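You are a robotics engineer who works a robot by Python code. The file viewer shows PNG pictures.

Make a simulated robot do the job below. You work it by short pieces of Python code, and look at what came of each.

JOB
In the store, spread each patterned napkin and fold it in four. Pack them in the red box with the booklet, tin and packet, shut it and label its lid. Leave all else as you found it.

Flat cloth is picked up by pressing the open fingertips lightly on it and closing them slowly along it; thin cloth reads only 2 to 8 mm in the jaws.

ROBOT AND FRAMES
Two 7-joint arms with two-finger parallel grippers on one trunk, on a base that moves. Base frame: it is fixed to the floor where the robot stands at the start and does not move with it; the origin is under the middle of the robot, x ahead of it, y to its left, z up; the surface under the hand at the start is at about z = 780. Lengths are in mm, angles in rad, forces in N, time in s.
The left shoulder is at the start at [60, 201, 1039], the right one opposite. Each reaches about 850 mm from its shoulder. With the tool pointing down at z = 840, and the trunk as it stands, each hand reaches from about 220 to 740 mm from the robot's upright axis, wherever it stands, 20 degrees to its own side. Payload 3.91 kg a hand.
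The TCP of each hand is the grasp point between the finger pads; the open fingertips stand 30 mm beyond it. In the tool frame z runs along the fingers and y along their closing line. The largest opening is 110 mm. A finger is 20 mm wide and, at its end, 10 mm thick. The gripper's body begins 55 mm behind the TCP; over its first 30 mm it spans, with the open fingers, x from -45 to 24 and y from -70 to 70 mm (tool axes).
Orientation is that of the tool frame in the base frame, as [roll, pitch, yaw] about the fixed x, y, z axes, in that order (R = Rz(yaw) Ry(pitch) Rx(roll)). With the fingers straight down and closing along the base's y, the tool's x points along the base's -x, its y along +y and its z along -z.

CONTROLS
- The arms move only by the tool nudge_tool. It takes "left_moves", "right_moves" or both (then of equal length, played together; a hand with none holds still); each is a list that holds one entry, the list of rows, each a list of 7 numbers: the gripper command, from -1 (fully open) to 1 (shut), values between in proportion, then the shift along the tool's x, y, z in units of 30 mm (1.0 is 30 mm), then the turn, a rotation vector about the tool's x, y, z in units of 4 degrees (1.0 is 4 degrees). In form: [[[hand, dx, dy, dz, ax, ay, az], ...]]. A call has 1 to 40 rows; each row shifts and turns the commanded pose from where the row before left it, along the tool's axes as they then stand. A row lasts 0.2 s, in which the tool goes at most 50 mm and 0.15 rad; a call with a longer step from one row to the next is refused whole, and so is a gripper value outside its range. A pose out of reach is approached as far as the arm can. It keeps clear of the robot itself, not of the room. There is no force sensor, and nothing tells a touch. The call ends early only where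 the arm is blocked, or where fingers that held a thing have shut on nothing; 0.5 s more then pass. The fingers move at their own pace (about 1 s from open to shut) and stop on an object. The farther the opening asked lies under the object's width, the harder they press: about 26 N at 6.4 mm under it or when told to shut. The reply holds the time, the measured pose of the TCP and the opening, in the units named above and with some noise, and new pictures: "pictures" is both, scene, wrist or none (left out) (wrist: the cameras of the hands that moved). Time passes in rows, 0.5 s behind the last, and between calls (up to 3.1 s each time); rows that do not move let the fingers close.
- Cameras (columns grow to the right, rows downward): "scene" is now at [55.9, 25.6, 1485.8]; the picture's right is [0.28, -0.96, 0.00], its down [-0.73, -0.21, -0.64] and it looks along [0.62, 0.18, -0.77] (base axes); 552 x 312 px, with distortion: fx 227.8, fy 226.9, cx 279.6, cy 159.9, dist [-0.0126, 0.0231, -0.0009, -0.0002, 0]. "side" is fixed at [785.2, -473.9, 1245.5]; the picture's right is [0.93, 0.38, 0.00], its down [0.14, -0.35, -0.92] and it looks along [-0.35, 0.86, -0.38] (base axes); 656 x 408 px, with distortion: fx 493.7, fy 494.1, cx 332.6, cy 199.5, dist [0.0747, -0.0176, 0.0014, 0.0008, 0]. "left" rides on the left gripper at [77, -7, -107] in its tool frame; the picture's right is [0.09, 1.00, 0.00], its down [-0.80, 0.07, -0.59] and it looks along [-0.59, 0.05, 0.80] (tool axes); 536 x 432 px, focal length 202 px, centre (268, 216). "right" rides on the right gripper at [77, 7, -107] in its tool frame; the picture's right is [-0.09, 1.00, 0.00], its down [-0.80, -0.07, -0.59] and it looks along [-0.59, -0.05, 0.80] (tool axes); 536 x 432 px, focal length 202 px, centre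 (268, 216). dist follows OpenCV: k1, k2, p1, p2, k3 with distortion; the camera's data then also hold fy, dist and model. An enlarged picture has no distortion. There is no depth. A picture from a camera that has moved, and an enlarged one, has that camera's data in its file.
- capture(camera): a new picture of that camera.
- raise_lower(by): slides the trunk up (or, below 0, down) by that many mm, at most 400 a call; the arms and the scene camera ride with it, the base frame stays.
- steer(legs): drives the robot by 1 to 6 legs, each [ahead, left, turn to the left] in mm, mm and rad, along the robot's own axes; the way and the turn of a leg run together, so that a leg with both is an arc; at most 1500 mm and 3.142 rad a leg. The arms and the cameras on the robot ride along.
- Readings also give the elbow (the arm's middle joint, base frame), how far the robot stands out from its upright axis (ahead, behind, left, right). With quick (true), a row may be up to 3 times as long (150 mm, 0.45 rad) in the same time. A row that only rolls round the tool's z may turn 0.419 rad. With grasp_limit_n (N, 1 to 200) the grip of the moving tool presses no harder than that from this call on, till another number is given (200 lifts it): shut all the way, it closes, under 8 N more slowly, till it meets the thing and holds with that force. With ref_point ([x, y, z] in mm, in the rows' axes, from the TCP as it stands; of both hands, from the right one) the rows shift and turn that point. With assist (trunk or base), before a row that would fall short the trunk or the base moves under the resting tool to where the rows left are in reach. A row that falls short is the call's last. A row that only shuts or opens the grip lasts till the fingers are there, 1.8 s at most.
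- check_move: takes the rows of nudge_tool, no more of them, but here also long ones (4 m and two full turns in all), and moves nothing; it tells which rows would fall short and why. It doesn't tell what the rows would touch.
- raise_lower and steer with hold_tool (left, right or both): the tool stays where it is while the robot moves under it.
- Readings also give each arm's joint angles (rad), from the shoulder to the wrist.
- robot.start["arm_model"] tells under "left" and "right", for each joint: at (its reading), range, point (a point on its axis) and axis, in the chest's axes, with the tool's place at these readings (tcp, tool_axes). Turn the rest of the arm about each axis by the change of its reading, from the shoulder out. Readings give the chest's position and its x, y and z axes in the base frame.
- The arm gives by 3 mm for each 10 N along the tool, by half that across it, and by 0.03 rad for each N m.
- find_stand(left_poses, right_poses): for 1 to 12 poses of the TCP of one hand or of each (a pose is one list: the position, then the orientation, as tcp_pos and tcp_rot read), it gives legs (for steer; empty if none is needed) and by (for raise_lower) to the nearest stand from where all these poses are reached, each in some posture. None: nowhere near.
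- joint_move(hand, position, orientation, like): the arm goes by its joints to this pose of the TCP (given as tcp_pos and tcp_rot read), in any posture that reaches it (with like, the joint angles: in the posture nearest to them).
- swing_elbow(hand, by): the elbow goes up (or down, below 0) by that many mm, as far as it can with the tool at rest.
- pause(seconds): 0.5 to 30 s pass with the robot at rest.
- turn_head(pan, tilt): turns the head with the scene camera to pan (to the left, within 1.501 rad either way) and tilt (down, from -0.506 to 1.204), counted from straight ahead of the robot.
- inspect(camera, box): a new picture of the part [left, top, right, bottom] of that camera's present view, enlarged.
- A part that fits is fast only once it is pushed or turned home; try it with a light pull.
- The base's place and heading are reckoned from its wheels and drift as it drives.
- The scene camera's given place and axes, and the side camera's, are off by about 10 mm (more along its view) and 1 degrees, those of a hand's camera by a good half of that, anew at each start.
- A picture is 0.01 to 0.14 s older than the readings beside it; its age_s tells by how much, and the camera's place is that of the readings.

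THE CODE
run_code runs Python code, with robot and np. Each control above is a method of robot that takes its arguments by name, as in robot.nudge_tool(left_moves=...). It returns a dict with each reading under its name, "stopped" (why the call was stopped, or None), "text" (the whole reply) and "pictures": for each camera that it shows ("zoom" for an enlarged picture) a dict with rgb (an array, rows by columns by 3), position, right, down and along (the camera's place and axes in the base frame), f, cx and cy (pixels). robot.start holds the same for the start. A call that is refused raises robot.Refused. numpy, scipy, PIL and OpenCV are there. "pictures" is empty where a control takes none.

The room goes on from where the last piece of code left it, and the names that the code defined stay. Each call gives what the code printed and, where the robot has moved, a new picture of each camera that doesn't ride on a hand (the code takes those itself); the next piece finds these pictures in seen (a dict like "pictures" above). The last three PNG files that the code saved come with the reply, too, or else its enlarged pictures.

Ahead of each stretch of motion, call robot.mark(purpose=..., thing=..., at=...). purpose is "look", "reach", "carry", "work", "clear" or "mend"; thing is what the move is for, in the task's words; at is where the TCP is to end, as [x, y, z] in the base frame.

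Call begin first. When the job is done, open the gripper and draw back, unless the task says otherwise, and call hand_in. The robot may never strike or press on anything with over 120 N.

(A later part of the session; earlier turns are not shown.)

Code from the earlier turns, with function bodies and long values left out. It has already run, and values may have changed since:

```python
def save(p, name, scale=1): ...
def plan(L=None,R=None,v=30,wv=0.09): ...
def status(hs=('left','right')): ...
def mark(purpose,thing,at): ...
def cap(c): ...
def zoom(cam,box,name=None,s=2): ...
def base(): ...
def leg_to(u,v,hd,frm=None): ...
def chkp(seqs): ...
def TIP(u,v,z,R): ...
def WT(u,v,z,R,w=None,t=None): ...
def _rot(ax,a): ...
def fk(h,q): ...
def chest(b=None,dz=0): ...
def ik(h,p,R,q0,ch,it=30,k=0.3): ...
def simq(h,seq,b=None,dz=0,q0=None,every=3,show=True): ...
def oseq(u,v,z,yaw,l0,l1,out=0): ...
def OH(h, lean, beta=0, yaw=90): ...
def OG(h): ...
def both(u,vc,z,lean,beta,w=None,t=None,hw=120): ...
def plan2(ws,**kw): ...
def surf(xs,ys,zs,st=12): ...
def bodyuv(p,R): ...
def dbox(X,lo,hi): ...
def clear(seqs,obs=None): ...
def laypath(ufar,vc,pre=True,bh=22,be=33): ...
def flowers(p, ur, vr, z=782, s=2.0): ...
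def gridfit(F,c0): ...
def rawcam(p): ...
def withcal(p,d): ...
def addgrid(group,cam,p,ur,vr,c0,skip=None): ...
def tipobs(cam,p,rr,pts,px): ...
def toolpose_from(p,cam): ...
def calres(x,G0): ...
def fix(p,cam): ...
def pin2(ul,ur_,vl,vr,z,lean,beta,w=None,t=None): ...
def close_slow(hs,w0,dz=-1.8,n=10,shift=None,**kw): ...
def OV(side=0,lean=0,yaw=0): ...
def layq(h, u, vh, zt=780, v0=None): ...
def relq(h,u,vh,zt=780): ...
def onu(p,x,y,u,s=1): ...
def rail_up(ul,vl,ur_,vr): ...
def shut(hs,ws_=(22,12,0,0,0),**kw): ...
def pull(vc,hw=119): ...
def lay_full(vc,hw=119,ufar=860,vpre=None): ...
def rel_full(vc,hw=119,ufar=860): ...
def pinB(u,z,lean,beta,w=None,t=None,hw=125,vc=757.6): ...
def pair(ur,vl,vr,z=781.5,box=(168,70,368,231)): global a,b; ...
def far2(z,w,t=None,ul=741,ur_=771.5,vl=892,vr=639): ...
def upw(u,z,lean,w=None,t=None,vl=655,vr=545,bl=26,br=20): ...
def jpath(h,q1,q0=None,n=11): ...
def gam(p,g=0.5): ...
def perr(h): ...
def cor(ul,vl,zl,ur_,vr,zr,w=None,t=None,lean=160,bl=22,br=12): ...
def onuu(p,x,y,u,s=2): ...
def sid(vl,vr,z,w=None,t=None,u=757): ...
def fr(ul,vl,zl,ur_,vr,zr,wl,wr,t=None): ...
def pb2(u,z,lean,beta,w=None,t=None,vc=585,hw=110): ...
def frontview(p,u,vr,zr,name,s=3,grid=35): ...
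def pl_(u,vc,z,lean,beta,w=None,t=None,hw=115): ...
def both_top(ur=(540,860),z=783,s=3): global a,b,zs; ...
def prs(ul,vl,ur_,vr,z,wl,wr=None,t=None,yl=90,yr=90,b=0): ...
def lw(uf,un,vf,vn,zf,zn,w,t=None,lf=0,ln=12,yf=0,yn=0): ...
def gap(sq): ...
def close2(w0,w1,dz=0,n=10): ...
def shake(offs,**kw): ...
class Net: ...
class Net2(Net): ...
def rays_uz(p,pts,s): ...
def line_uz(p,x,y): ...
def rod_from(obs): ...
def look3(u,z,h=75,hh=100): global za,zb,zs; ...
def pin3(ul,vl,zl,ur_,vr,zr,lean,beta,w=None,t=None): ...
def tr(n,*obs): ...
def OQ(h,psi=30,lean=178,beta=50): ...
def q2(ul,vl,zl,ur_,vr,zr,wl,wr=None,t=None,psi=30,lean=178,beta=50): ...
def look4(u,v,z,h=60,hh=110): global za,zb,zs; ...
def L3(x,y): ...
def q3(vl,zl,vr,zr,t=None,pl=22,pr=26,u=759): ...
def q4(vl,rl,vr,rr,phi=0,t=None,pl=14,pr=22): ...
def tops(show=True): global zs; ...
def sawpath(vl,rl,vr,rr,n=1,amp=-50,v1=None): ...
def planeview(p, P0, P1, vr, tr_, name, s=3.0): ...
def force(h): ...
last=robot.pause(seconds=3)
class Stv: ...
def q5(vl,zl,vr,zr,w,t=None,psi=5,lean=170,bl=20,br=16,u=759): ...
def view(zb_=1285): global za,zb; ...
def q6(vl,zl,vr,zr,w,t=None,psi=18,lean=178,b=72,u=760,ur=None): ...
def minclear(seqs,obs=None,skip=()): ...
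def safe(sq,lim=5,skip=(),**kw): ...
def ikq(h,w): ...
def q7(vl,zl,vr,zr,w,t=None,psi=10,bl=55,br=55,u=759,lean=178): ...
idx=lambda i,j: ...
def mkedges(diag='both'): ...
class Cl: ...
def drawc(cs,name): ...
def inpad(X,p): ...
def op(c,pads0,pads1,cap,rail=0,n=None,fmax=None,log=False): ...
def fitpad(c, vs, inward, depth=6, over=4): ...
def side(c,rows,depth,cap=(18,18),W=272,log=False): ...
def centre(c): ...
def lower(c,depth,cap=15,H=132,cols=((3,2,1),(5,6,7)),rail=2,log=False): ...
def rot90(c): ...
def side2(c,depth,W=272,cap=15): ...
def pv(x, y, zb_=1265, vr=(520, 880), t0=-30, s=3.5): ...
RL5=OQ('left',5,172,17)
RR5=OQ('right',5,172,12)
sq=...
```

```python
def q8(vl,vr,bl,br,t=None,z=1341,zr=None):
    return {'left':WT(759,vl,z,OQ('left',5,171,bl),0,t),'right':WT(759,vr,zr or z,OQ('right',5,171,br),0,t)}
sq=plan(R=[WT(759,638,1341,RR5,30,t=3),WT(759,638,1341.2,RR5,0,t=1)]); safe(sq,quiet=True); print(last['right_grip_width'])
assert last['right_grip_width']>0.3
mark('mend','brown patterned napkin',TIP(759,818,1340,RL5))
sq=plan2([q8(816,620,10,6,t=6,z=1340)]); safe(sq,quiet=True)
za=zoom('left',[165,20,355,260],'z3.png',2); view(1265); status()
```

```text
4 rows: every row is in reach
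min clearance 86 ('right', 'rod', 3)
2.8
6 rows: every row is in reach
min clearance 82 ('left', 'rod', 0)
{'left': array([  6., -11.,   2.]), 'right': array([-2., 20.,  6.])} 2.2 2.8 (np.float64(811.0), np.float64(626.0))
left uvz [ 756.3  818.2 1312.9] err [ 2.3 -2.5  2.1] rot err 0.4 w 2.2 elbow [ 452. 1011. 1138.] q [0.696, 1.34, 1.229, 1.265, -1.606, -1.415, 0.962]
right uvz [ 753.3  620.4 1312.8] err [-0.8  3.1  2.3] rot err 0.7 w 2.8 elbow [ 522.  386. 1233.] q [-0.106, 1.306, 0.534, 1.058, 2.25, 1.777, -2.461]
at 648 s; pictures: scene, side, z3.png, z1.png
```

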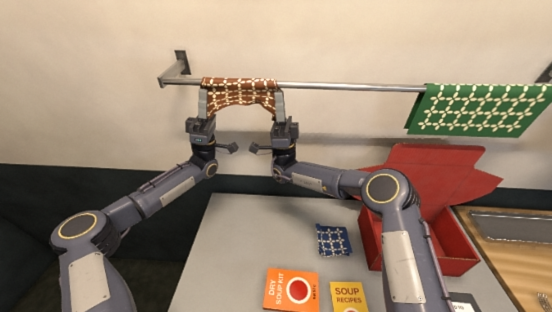

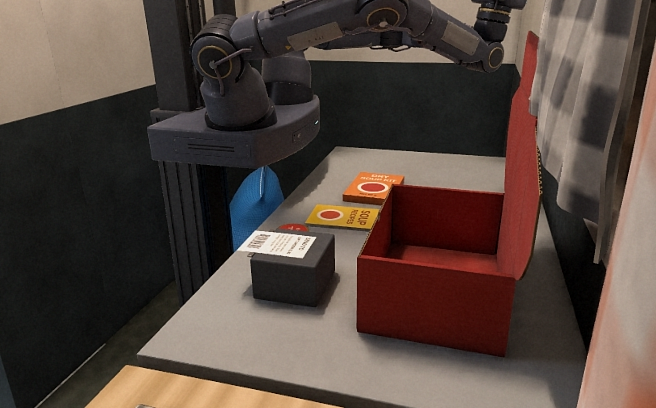

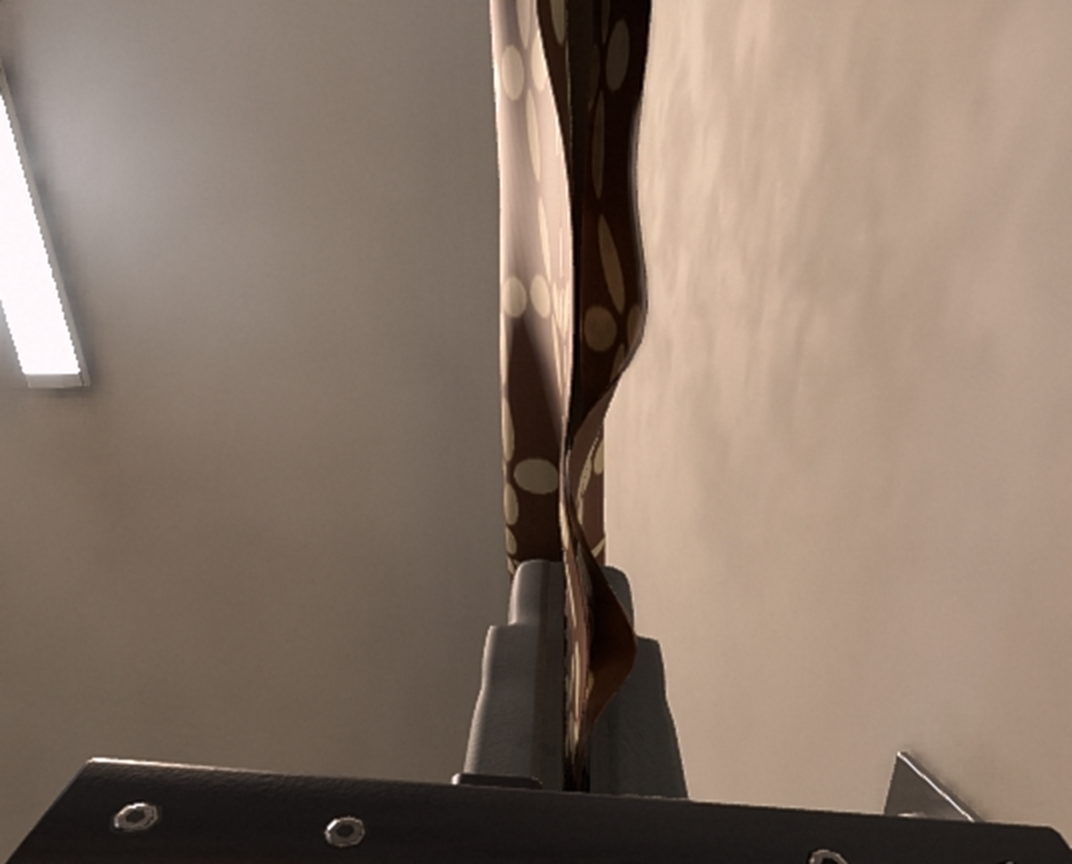

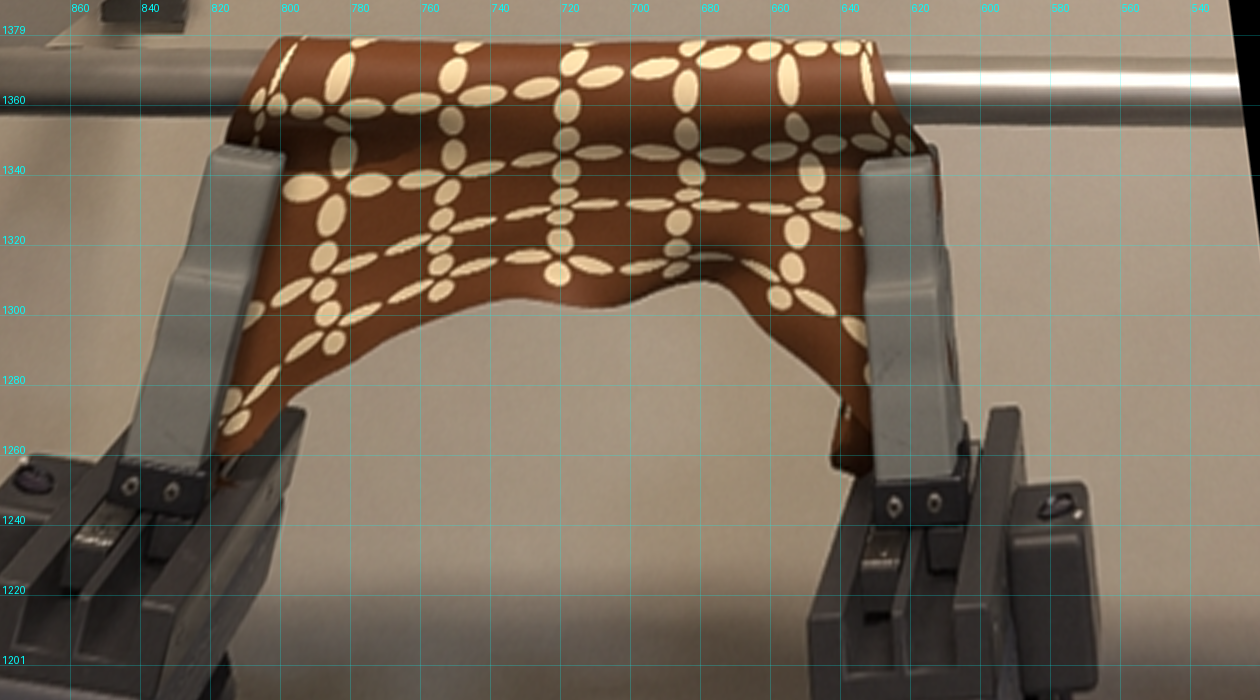

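```python
sq=plan2([q8(813,623,24,20,t=6,z=1340)]); safe(sq,quiet=True)
za=zoom('left',[165,20,355,260],'z3.png',2); view(1265); status()
```

```text
6 rows: every row is in reach
min clearance 64 ('left', 'bracket', 5)
{'left': array([ 6., -1.,  3.]), 'right': array([-2.,  7.,  6.])} 2.2 2.8 (np.float64(812.0), np.float64(626.0))
left uvz [ 755.9  823.6 1315. ] err [ 2.2 -1.2  2.1] rot err 0.2 w 2.2 elbow [ 434. 1029. 1170.] q [0.749, 1.234, 1.154, 1.234, -1.728, -1.361, 1.112]
right uvz [ 752.9  614.5 1314.5] err [-0.8  1.4  2.3] rot err 0.6 w 2.8 elbow [ 509.  355. 1265.] q [-0.051, 1.18, 0.44, 1.182, 2.166, 1.662, -2.412]
at 650 s; pictures: scene, side, z3.png, z1.png
```

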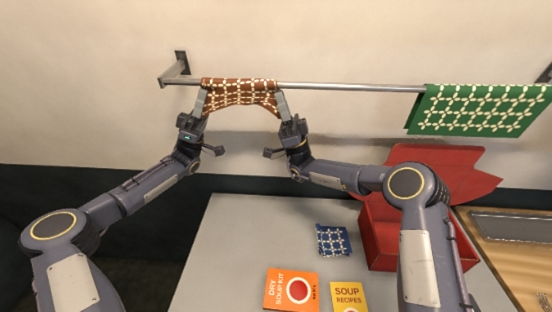

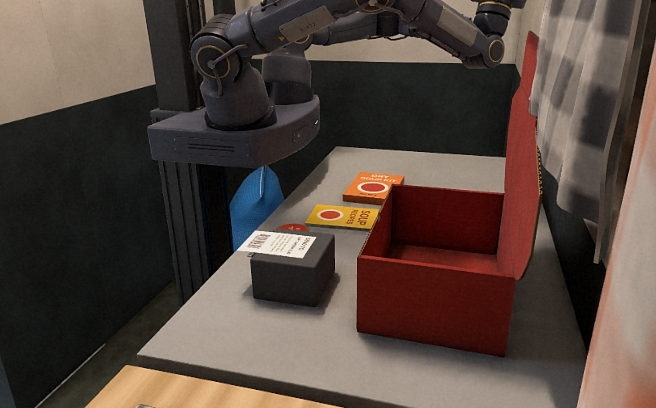

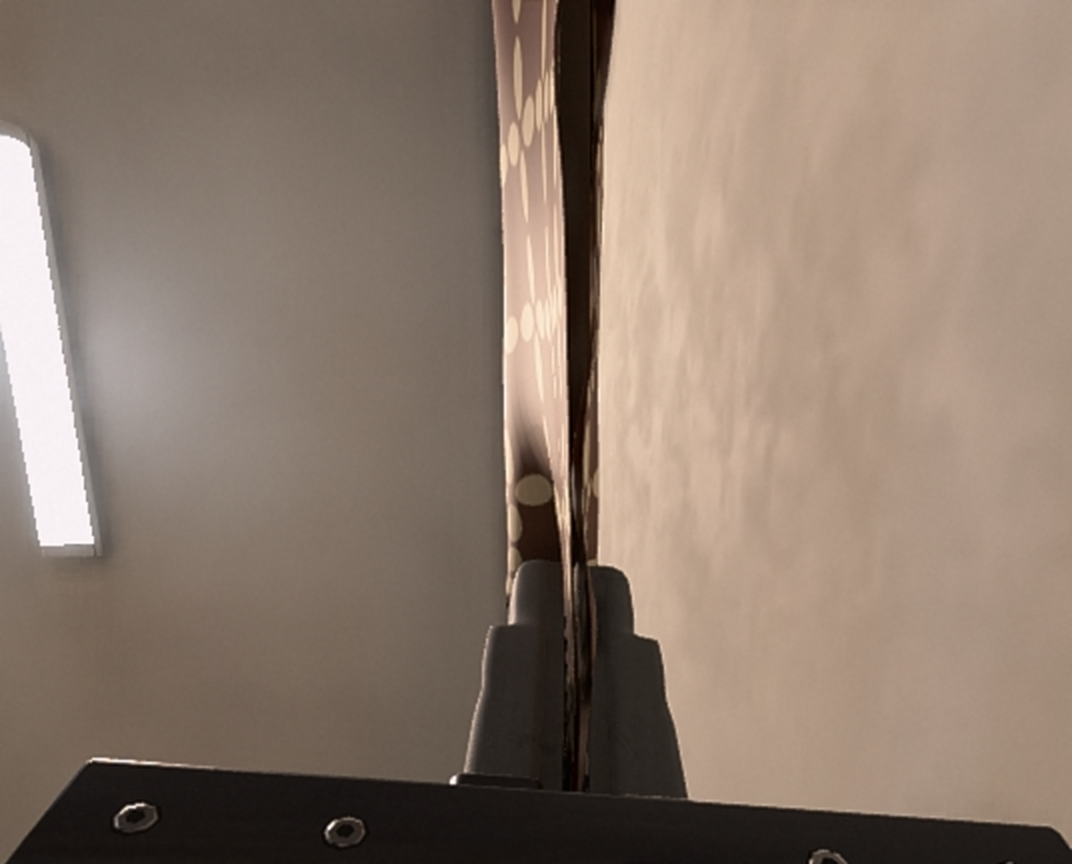

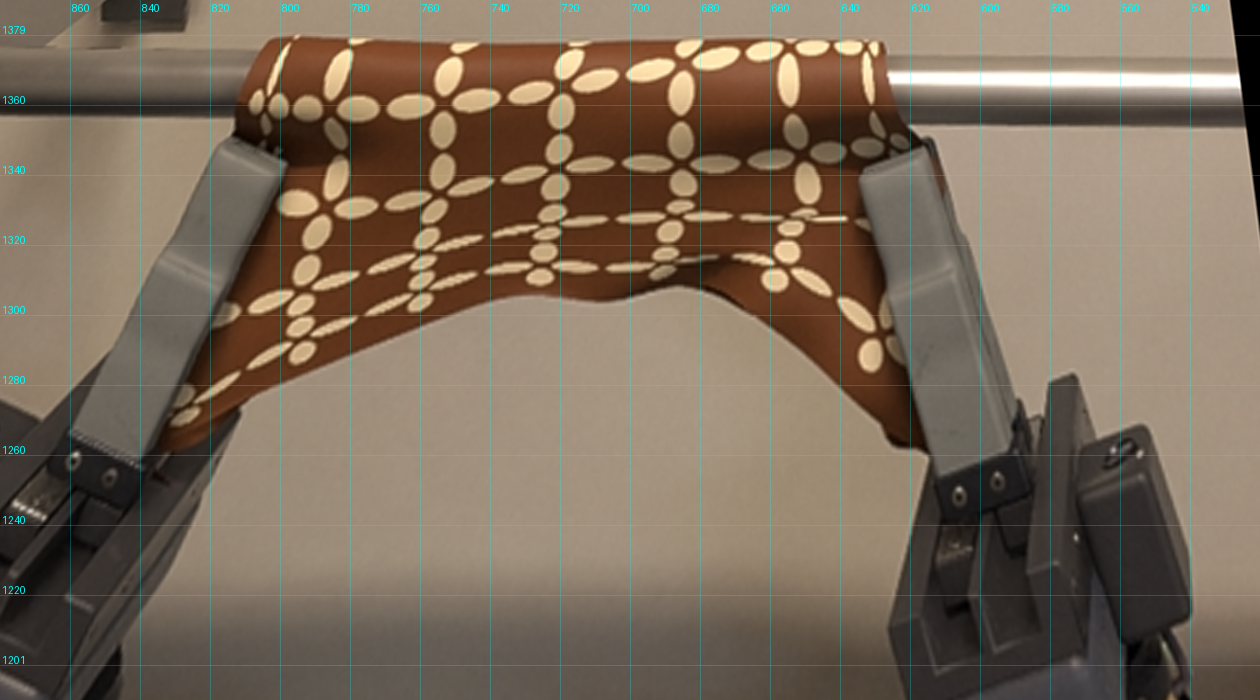

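```python
sq=plan2([q8(828,610,20,18,t=8,z=1340)]); safe(sq,quiet=True)
za=zoom('left',[165,20,355,260],'z3.png',2); view(1265); status()
```

```text
8 rows: every row is in reach
min clearance 64 ('left', 'bracket', 0)
{'left': array([  4., -25.,   1.]), 'right': array([-9., 28.,  4.])} 2.2 2.8 (np.float64(818.0), np.float64(619.0))
left uvz [ 755.7  832.9 1314.7] err [ 2.  -4.9  2.5] rot err 0.9 w 2.2 elbow [ 435. 1029. 1163.] q [0.752, 1.253, 1.169, 1.232, -1.702, -1.382, 1.107]
right uvz [ 752.   605.8 1314.1] err [-1.7  4.6  2.3] rot err 0.8 w 2.8 elbow [ 510.  351. 1263.] q [-0.037, 1.182, 0.45, 1.189, 2.169, 1.686, -2.419]
at 652 s; pictures: scene, side, z3.png, z1.png
```

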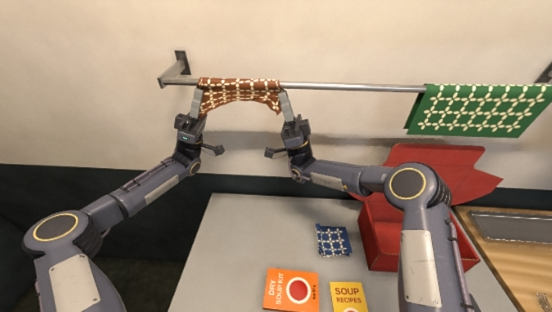

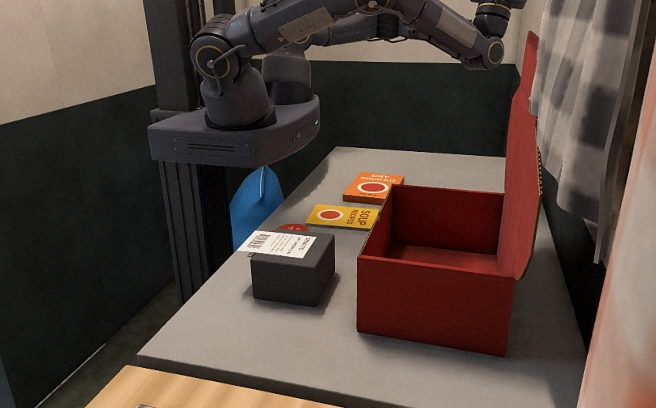

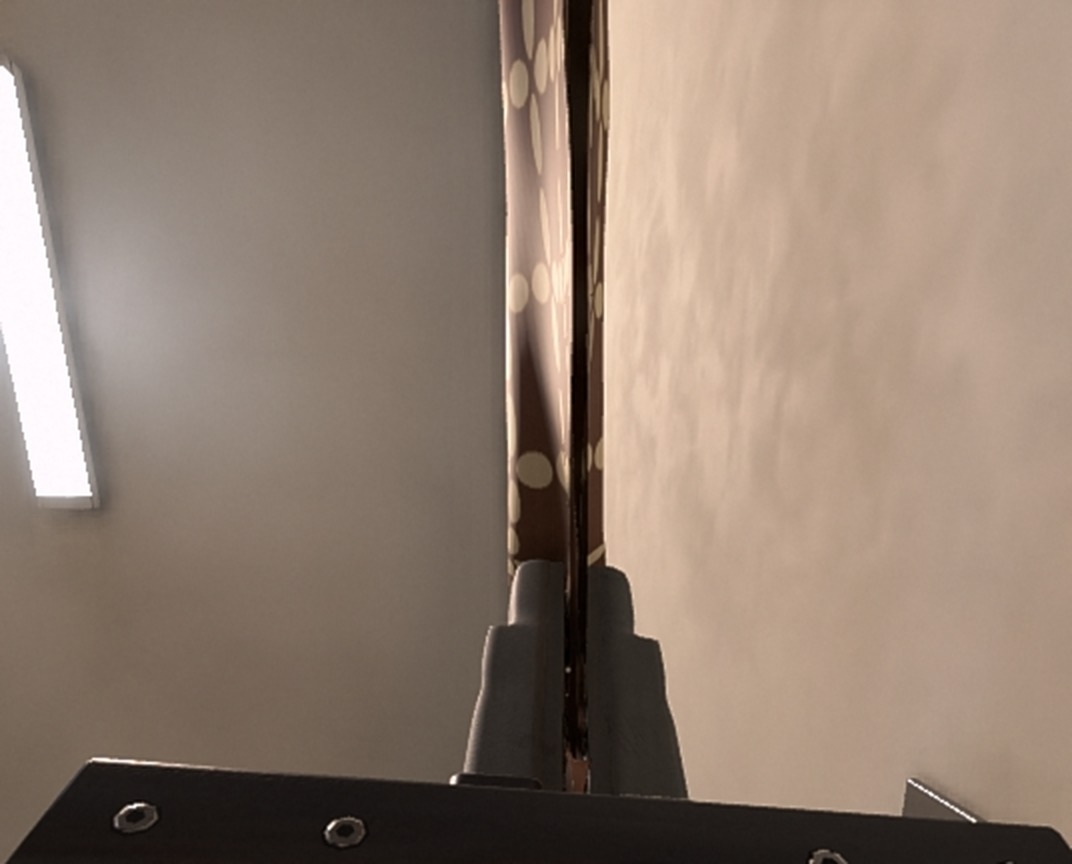

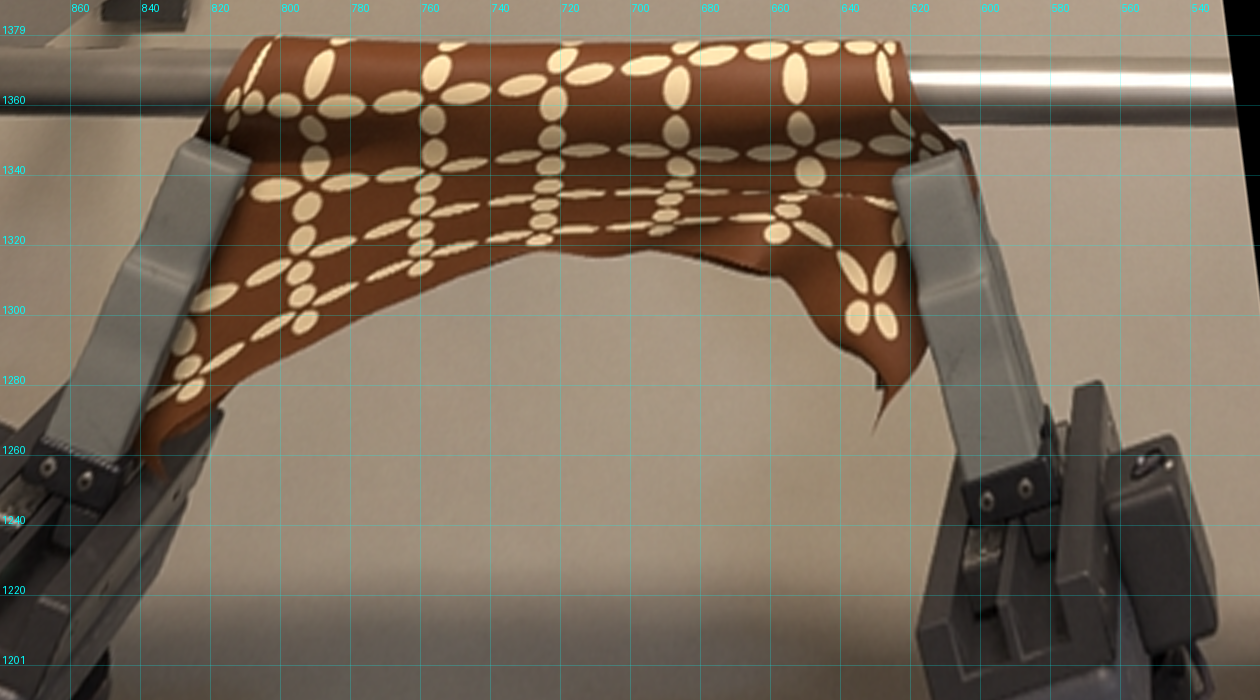

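```python
sq=plan(L=[WT(759,840,1340,OQ('left',5,171,14),0,t=8)]); safe(sq,quiet=True,grasp_limit_n=16)
za=zoom('left',[165,20,355,260],'z3.png',2); view(1265); status()
```

```text
8 rows: every row is in reach
min clearance 65 ('left', 'bracket', 0)
{'left': array([  3., -39.,  -0.]), 'right': array([-9., 26.,  4.])} 2.2 2.8 (np.float64(828.0), np.float64(619.0))
left uvz [ 755.8  839.9 1313.6] err [ 2.  -6.9  2.4] rot err 1.3 w 2.2 elbow [ 439. 1026. 1150.] q [0.749, 1.293, 1.201, 1.241, -1.653, -1.405, 1.066]
right uvz [ 751.9  605.5 1314. ] err [-1.9  4.3  2.2] rot err 0.8 w 2.8 elbow [ 510.  351. 1263.] q [-0.037, 1.182, 0.449, 1.189, 2.169, 1.686, -2.419]
at 654 s; pictures: scene, side, z3.png, z1.png
```

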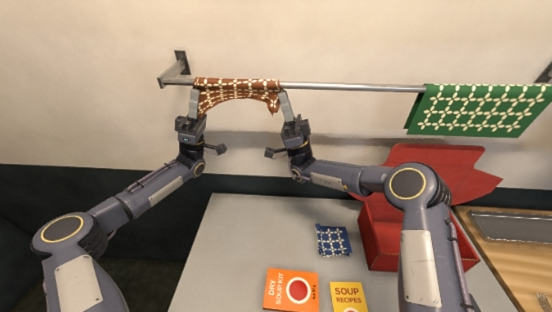

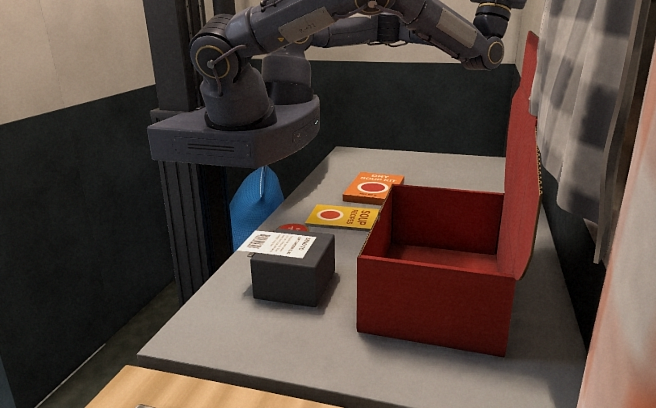

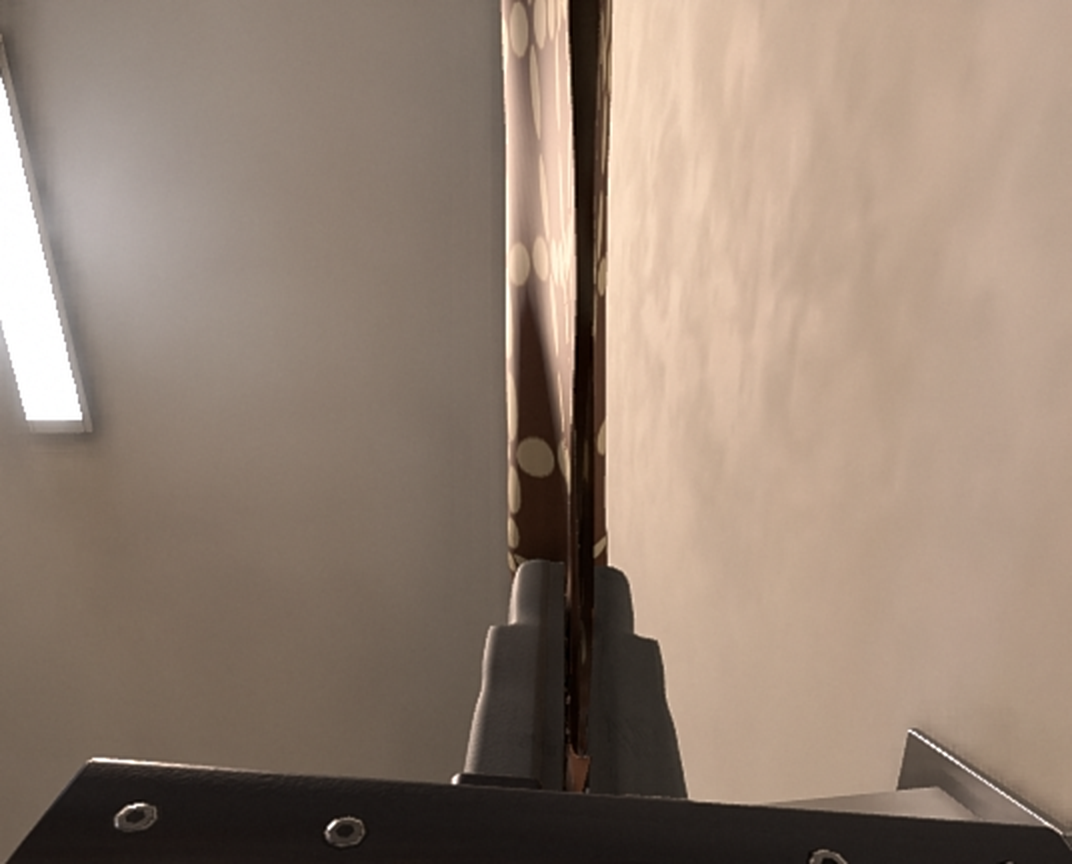

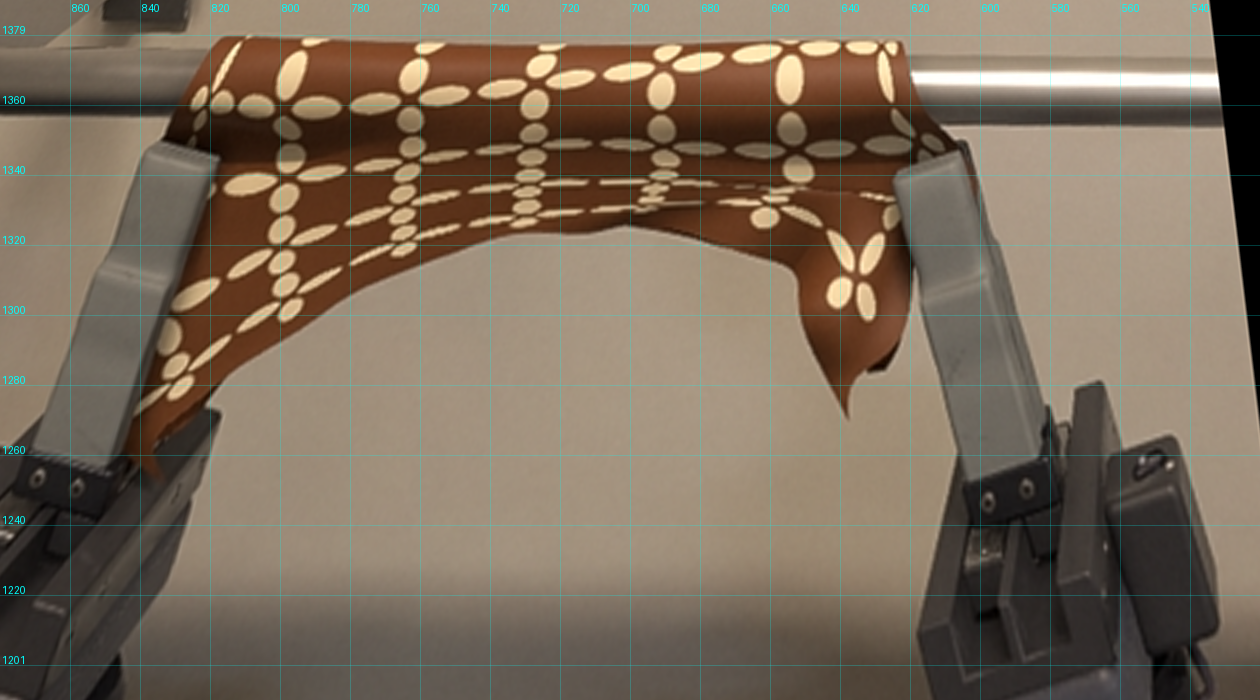

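```python
sq=plan2([q8(823,616,16,16,t=6,z=1341)]); safe(sq,quiet=True,grasp_limit_n=200)
za=zoom('left',[165,20,355,260],'z3.png',2); view(1265); status()
```

```text
6 rows: every row is in reach
min clearance 71 ('left', 'bracket', 1)
{'left': array([5., 7., 1.]), 'right': array([-1.,  9.,  1.])} 2.0 2.2 (np.float64(828.0), np.float64(618.0))
left uvz [ 755.9  831.2 1313.6] err [2.1 0.3 1.1] rot err 0.3 w 2.0 elbow [ 441. 1025. 1153.] q [0.738, 1.286, 1.192, 1.255, -1.649, -1.395, 1.044]
right uvz [ 753.   609.7 1313.4] err [-0.8  1.5  0.9] rot err 0.5 w 2.2 elbow [ 513.  357. 1257.] q [-0.049, 1.208, 0.468, 1.164, 2.185, 1.703, -2.426]
at 656 s; pictures: scene, side, z3.png, z1.png
```

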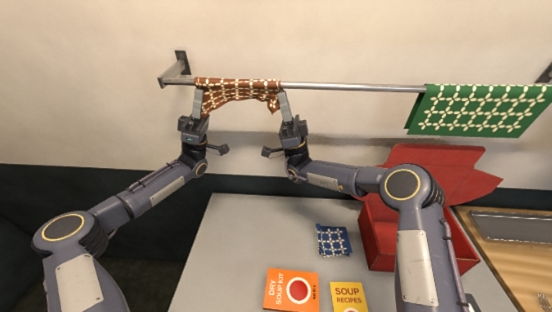

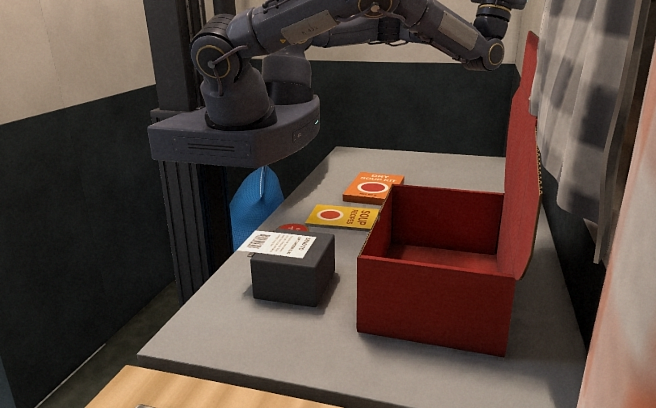

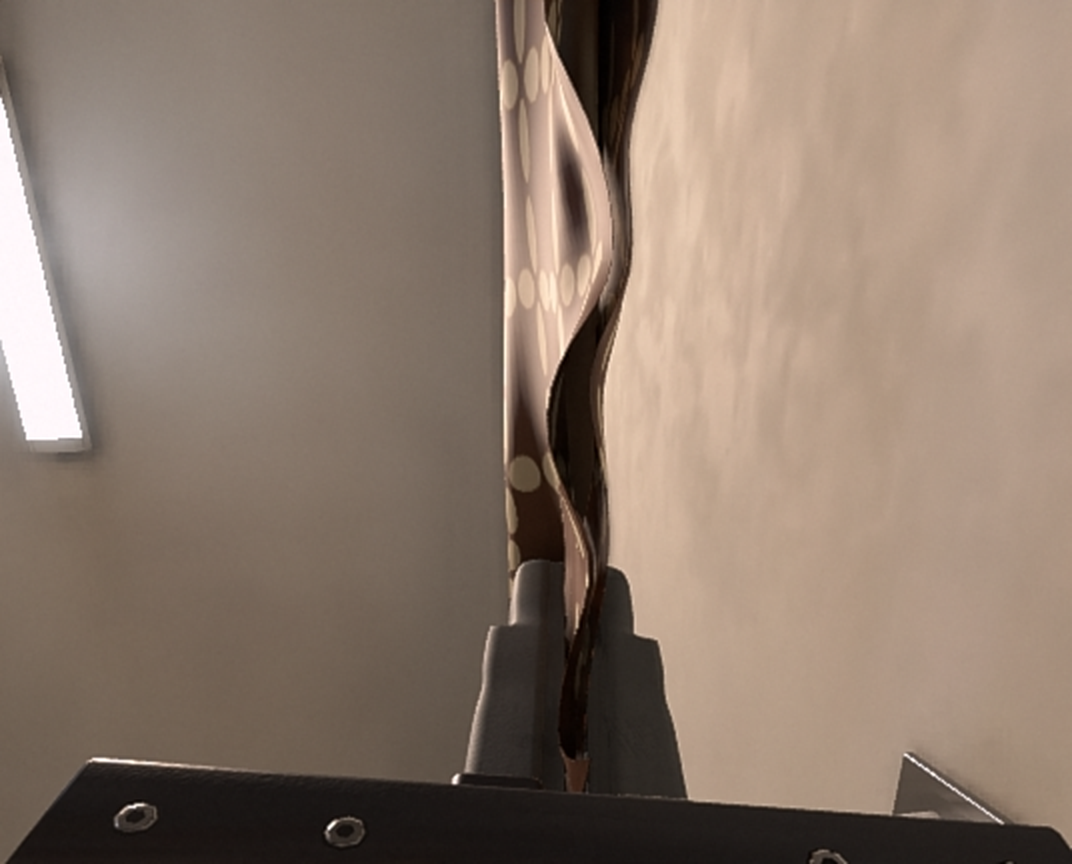

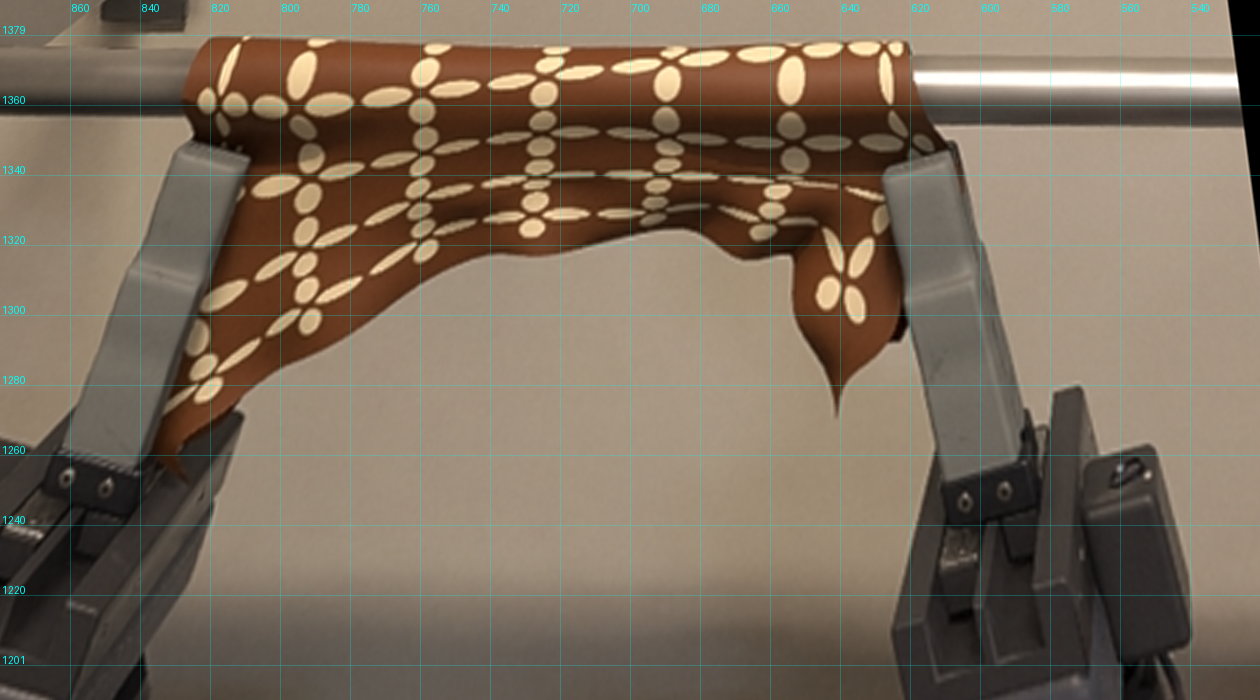

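```python
Rr=OQ('right',5,178,80)
mark('mend','brown patterned napkin',TIP(759,700,1304,Rr))
sq=plan(R=[WT(759,616,1341.2,OQ('right',5,171,16),40,t=2),WT(759,592,1322,OQ('right',6,173,30),54),WT(758,590,1296,OQ('right',7,177,62),60),WT(758,630,1292,OQ('right',6,178,78),60),WT(759,700,1302,Rr,56)],v=20)
clear(sq); simq('right',sq['right'],every=4); safe(sq,quiet=True)
za=zoom('left',[165,0,355,240],'z3.png',2); zb=zoom('right',[195,100,345,290],'z2.png',2); view(1265)
```

```text
right clearance {'lid': (27, 11), 'wingL': (7, 7), 'green': (41, 11), 'rod': (19, 17)}
  right 0 [-0.2, 1.18, 0.18, 1.14, 2.43, 1.82, -2.32] err 0 margin 0.19 elbow [ 505.  397. 1282.]
  right 4 [-0.14, 1.07, 0.02, 1.23, 2.28, 1.79, -2.25] err 0 margin 0.22 elbow [ 493.  368. 1304.]
  right 8 [-0.06, 0.96, 0.0, 1.25, 1.96, 1.61, -2.2] err 0 margin 0.39 elbow [ 475.  333. 1326.]
  right 12 [-0.06, 0.86, 0.0, 1.19, 1.61, 1.4, -2.05] err 0 margin 0.61 elbow [ 453.  322. 1352.]
  right 16 [-0.19, 0.89, 0.04, 1.09, 1.5, 1.21, -1.94] err 0 margin 0.79 elbow [ 458.  357. 1354.]
  right 17 [-0.2, 0.9, 0.05, 1.07, 1.5, 1.2, -1.94] err 0 margin 0.81 elbow [ 459.  363. 1353.]
18 rows: every row is in reach
min clearance 7 ('right', 'wingL', 7)
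{'left': array([4., 2., 0.]), 'right': array([-1.,  3., -2.])} 2.0 57.4 (np.float64(827.0), np.float64(632.0))
at 660 s; pictures: scene, side, z3.png, z2.png, z1.png
```

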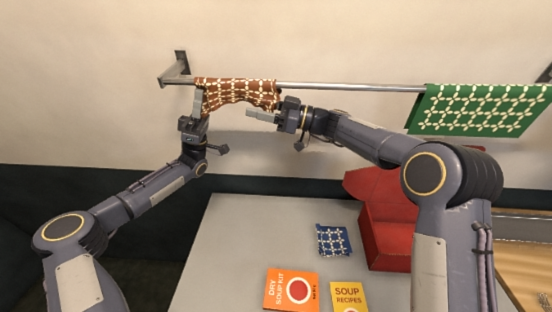

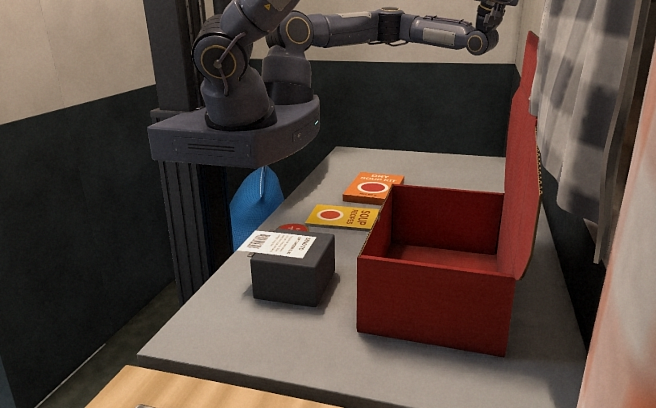

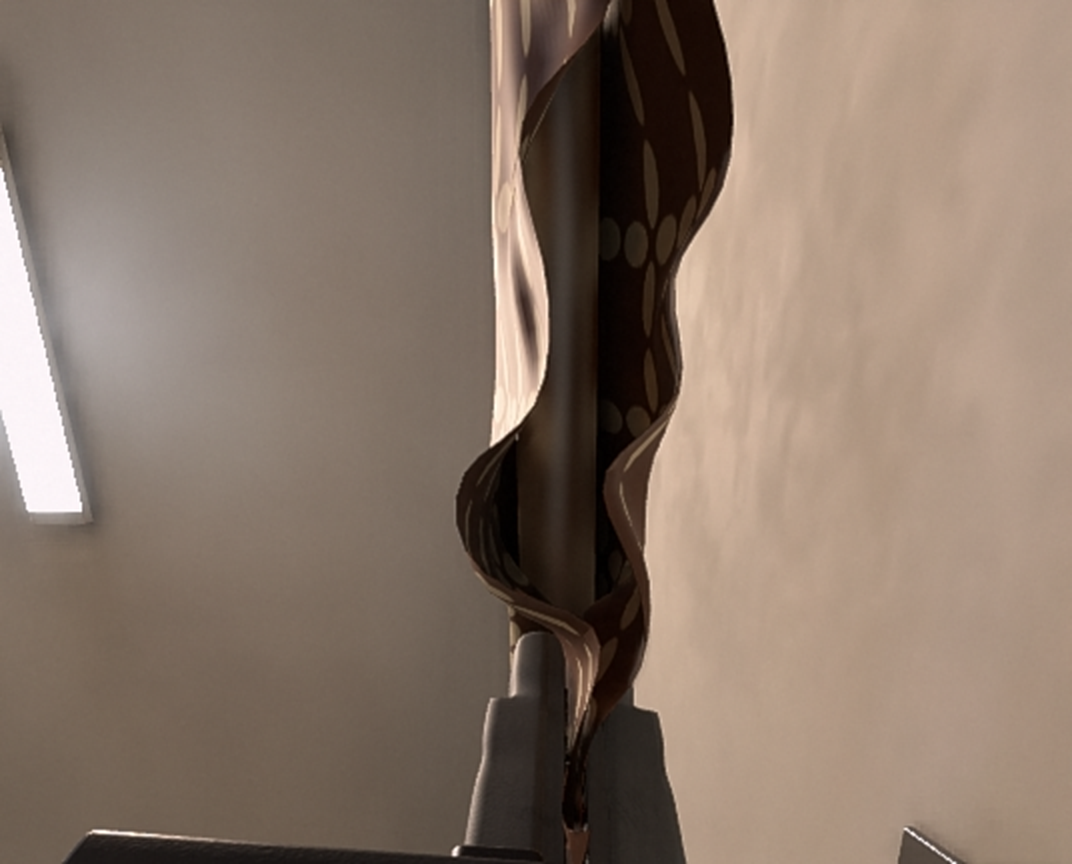

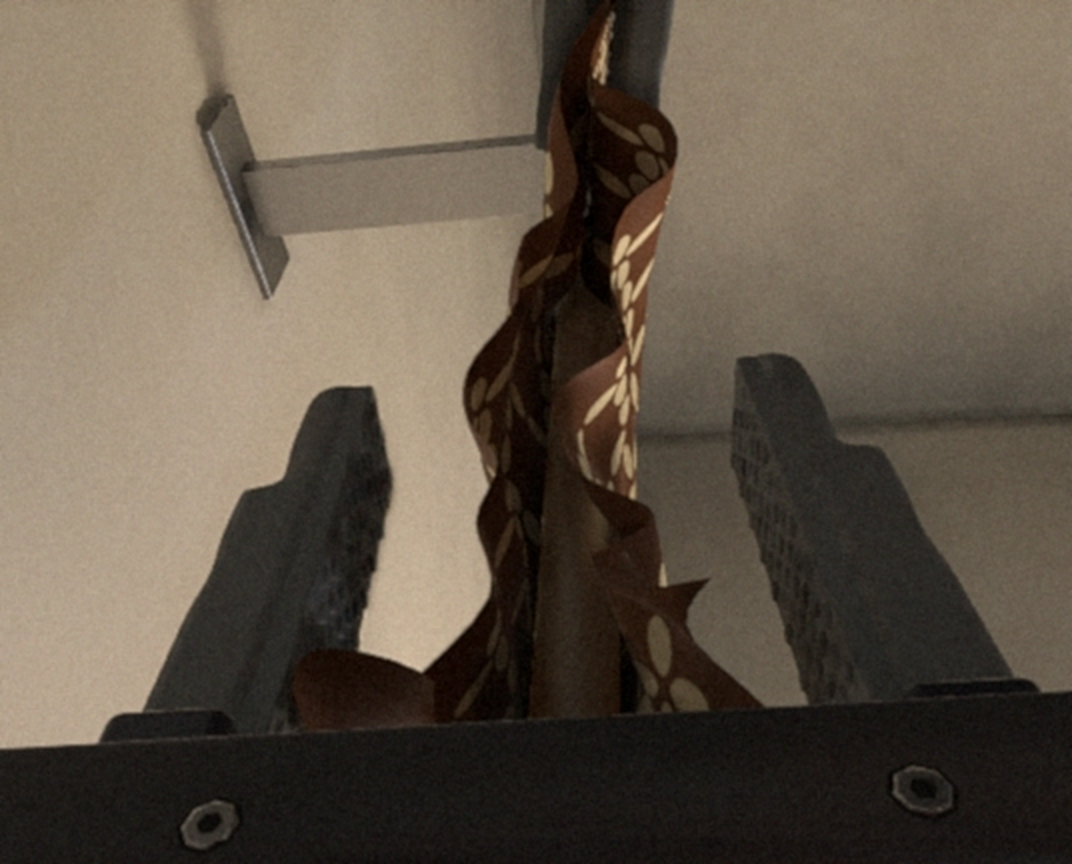

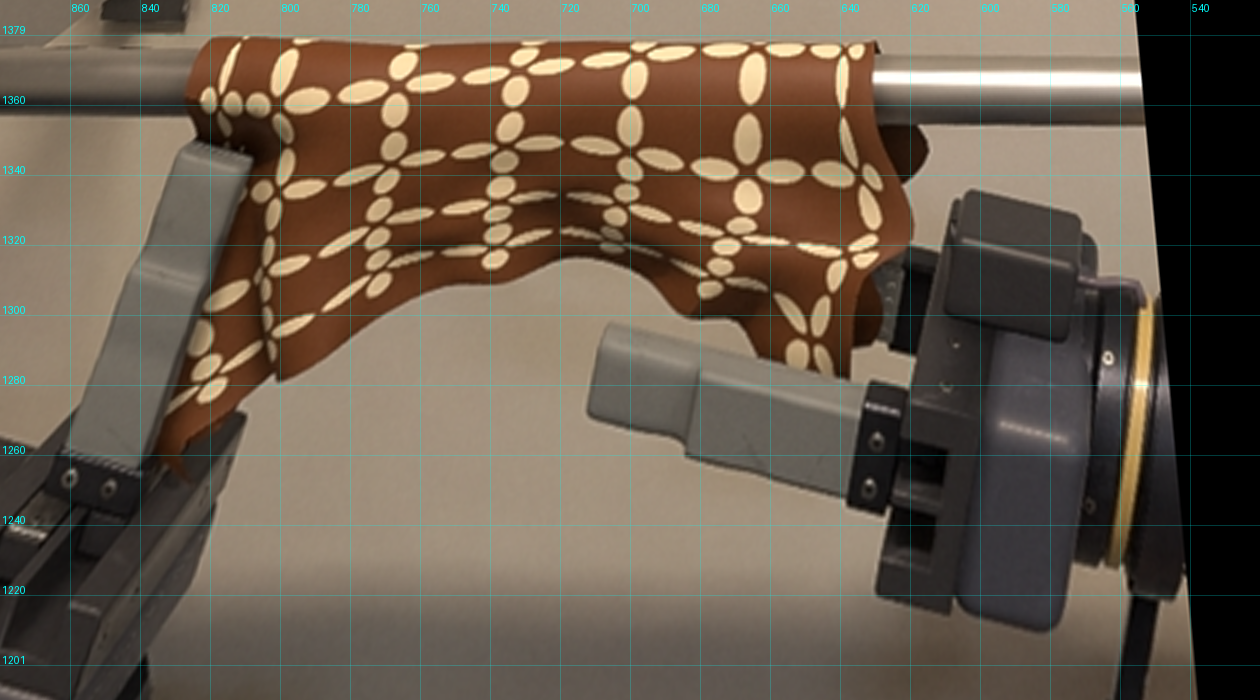

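```python
for n,(p,q) in {'B1':((733,130),(465,400)),'B2':((675,280),(512,315)),'B3':((682,375),(520,245)),'B4':((605,490),(575,195)),'F0':((610,0),(567,390)),'F1':((522,150),(622,345)),'F2':((548,330),(612,240)),'F3':((457,510),(676,155))}.items():
    tr(n,(za,)+p,(zb,)+q)
tr('F col6',pv(695,320),(zb,645,508)); tr('F col5',pv(600,258),(zb,567,400))
za=zoom('left',[165,0,355,100],'z3.png',2); a=cap('left'); save(a,'l.png',2)
```

```text
B1 [ 781.5  732.5 1320.2] [0.1, 0.1]
B2 [ 772.2  753.9 1314.5] [0.5, 0.5]
B3 [ 770.9  768.2 1305.9] [0.0, 0.0]
B4 [ 758.9  784.6 1303.6] [0.2, 0.2]
F0 [ 759.2  723.2 1311.6] [0.4, 0.4]
F1 [ 748.1  739.5 1313.7] [0.4, 0.4]
F2 [ 750.1  763.4 1303.7] [0.3, 0.3]
F3 [ 735.8  787.4 1297.5] [0.2, 0.2]
F col6 [ 744.6  681.  1303.2] [1.4, 1.4]
F col5 [ 759.6  712.8 1309.7] [3.6, 3.6]
at 660 s; pictures: z3.png, l.png
```

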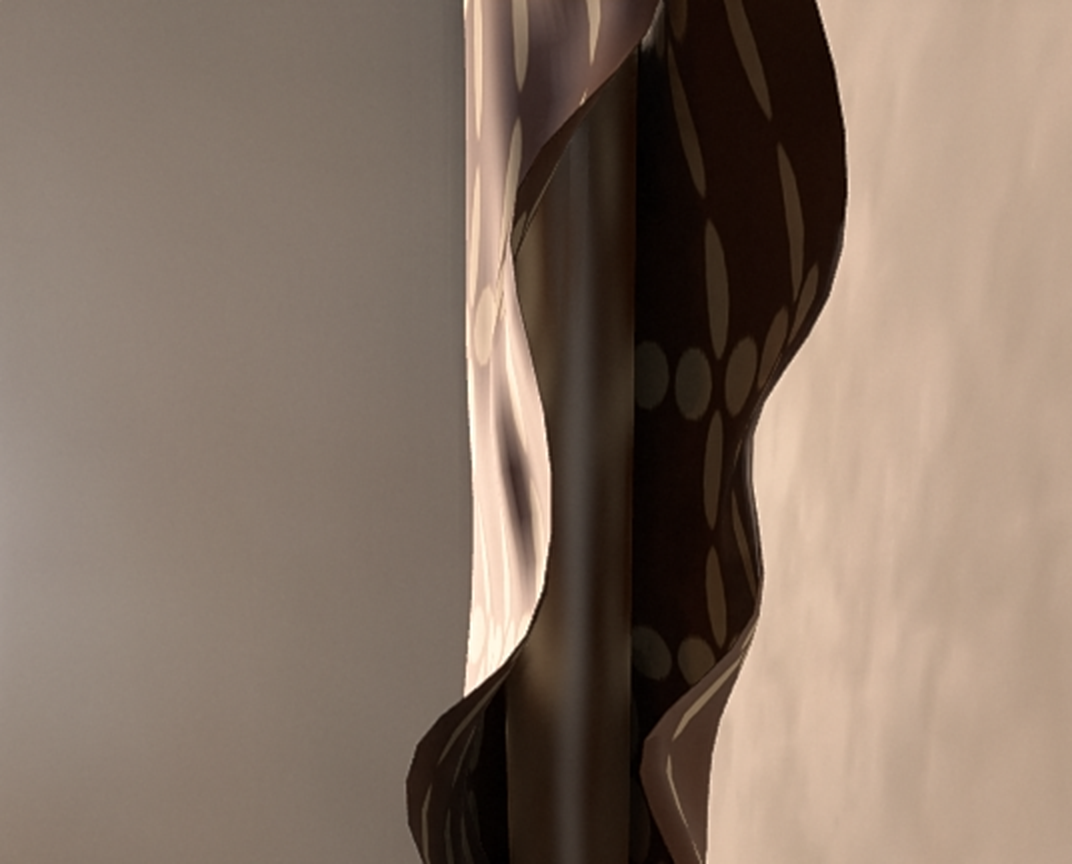

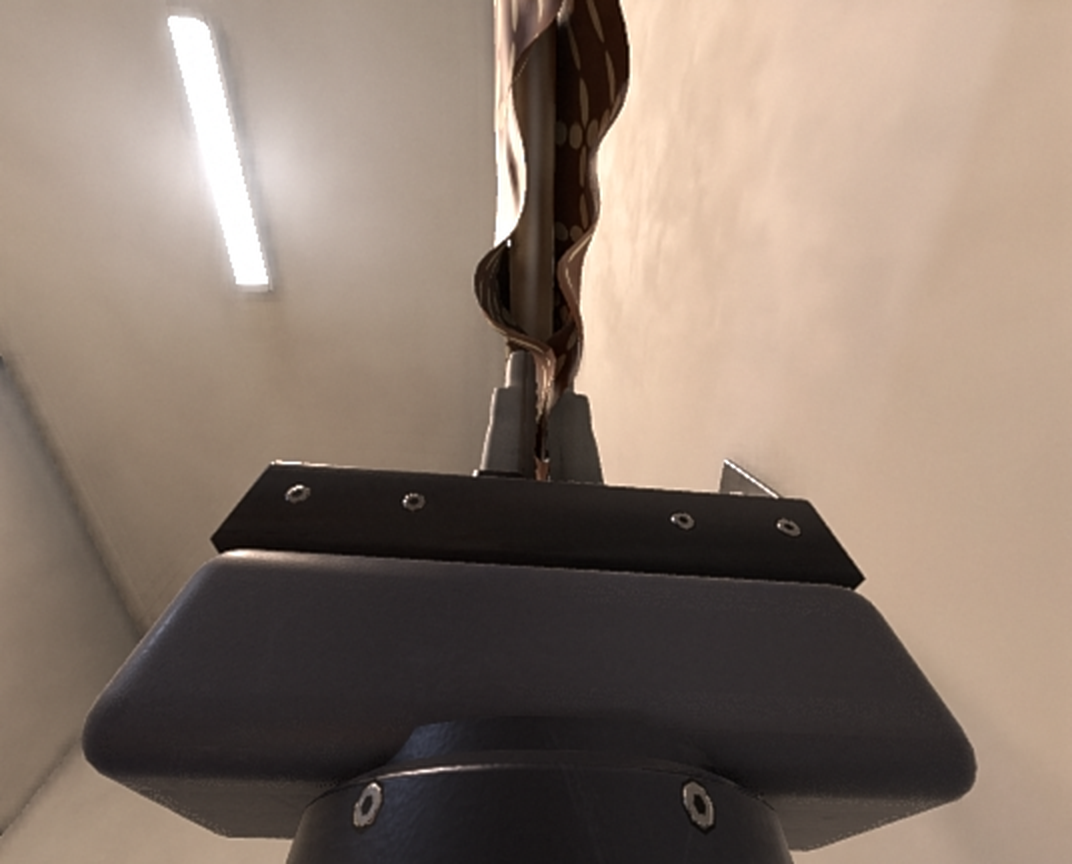

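```python
Rr=OQ('right',5,178,70)
sq=plan(R=[WT(760,713,1314,Rr,48,t=3),WT(759.5,713,1314,Rr,24,t=2),WT(759.5,713,1314.2,Rr,0,t=1)]); safe(sq,quiet=True); print(last['right_grip_width'])
assert last['right_grip_width']>0.3
Rl=OQ('left',5,178,66)
mark('mend','brown patterned napkin',TIP(759,752,1296,Rl))
sq=plan(L=[WT(759,823,1341.2,OQ('left',5,171,16),44,t=2),WT(759,852,1318,OQ('left',6,173,26),58),WT(758,850,1276,OQ('left',7,177,52),62),WT(758,810,1268,OQ('left',6,178,64),62),WT(759,752,1296,Rl,58)],v=20)
clear(sq); safe(sq,quiet=True)
za=zoom('left',[185,90,345,290],'z3.png',2); zb=zoom('right',[195,60,345,250],'z2.png',2); view(1265)
```

```text
6 rows: every row is in reach
min clearance 21 ('right', 'rod', 0)
2.2
  left clearance {}
15 rows: every row is in reach
min clearance 49 ('left', 'rod', 14)
{'left': array([ 4., -2., -4.]), 'right': array([0., 2., 1.])} 58.0 2.2 (np.float64(828.0), np.float64(631.0))
at 672 s; pictures: scene, side, z3.png, z2.png, z1.png
```

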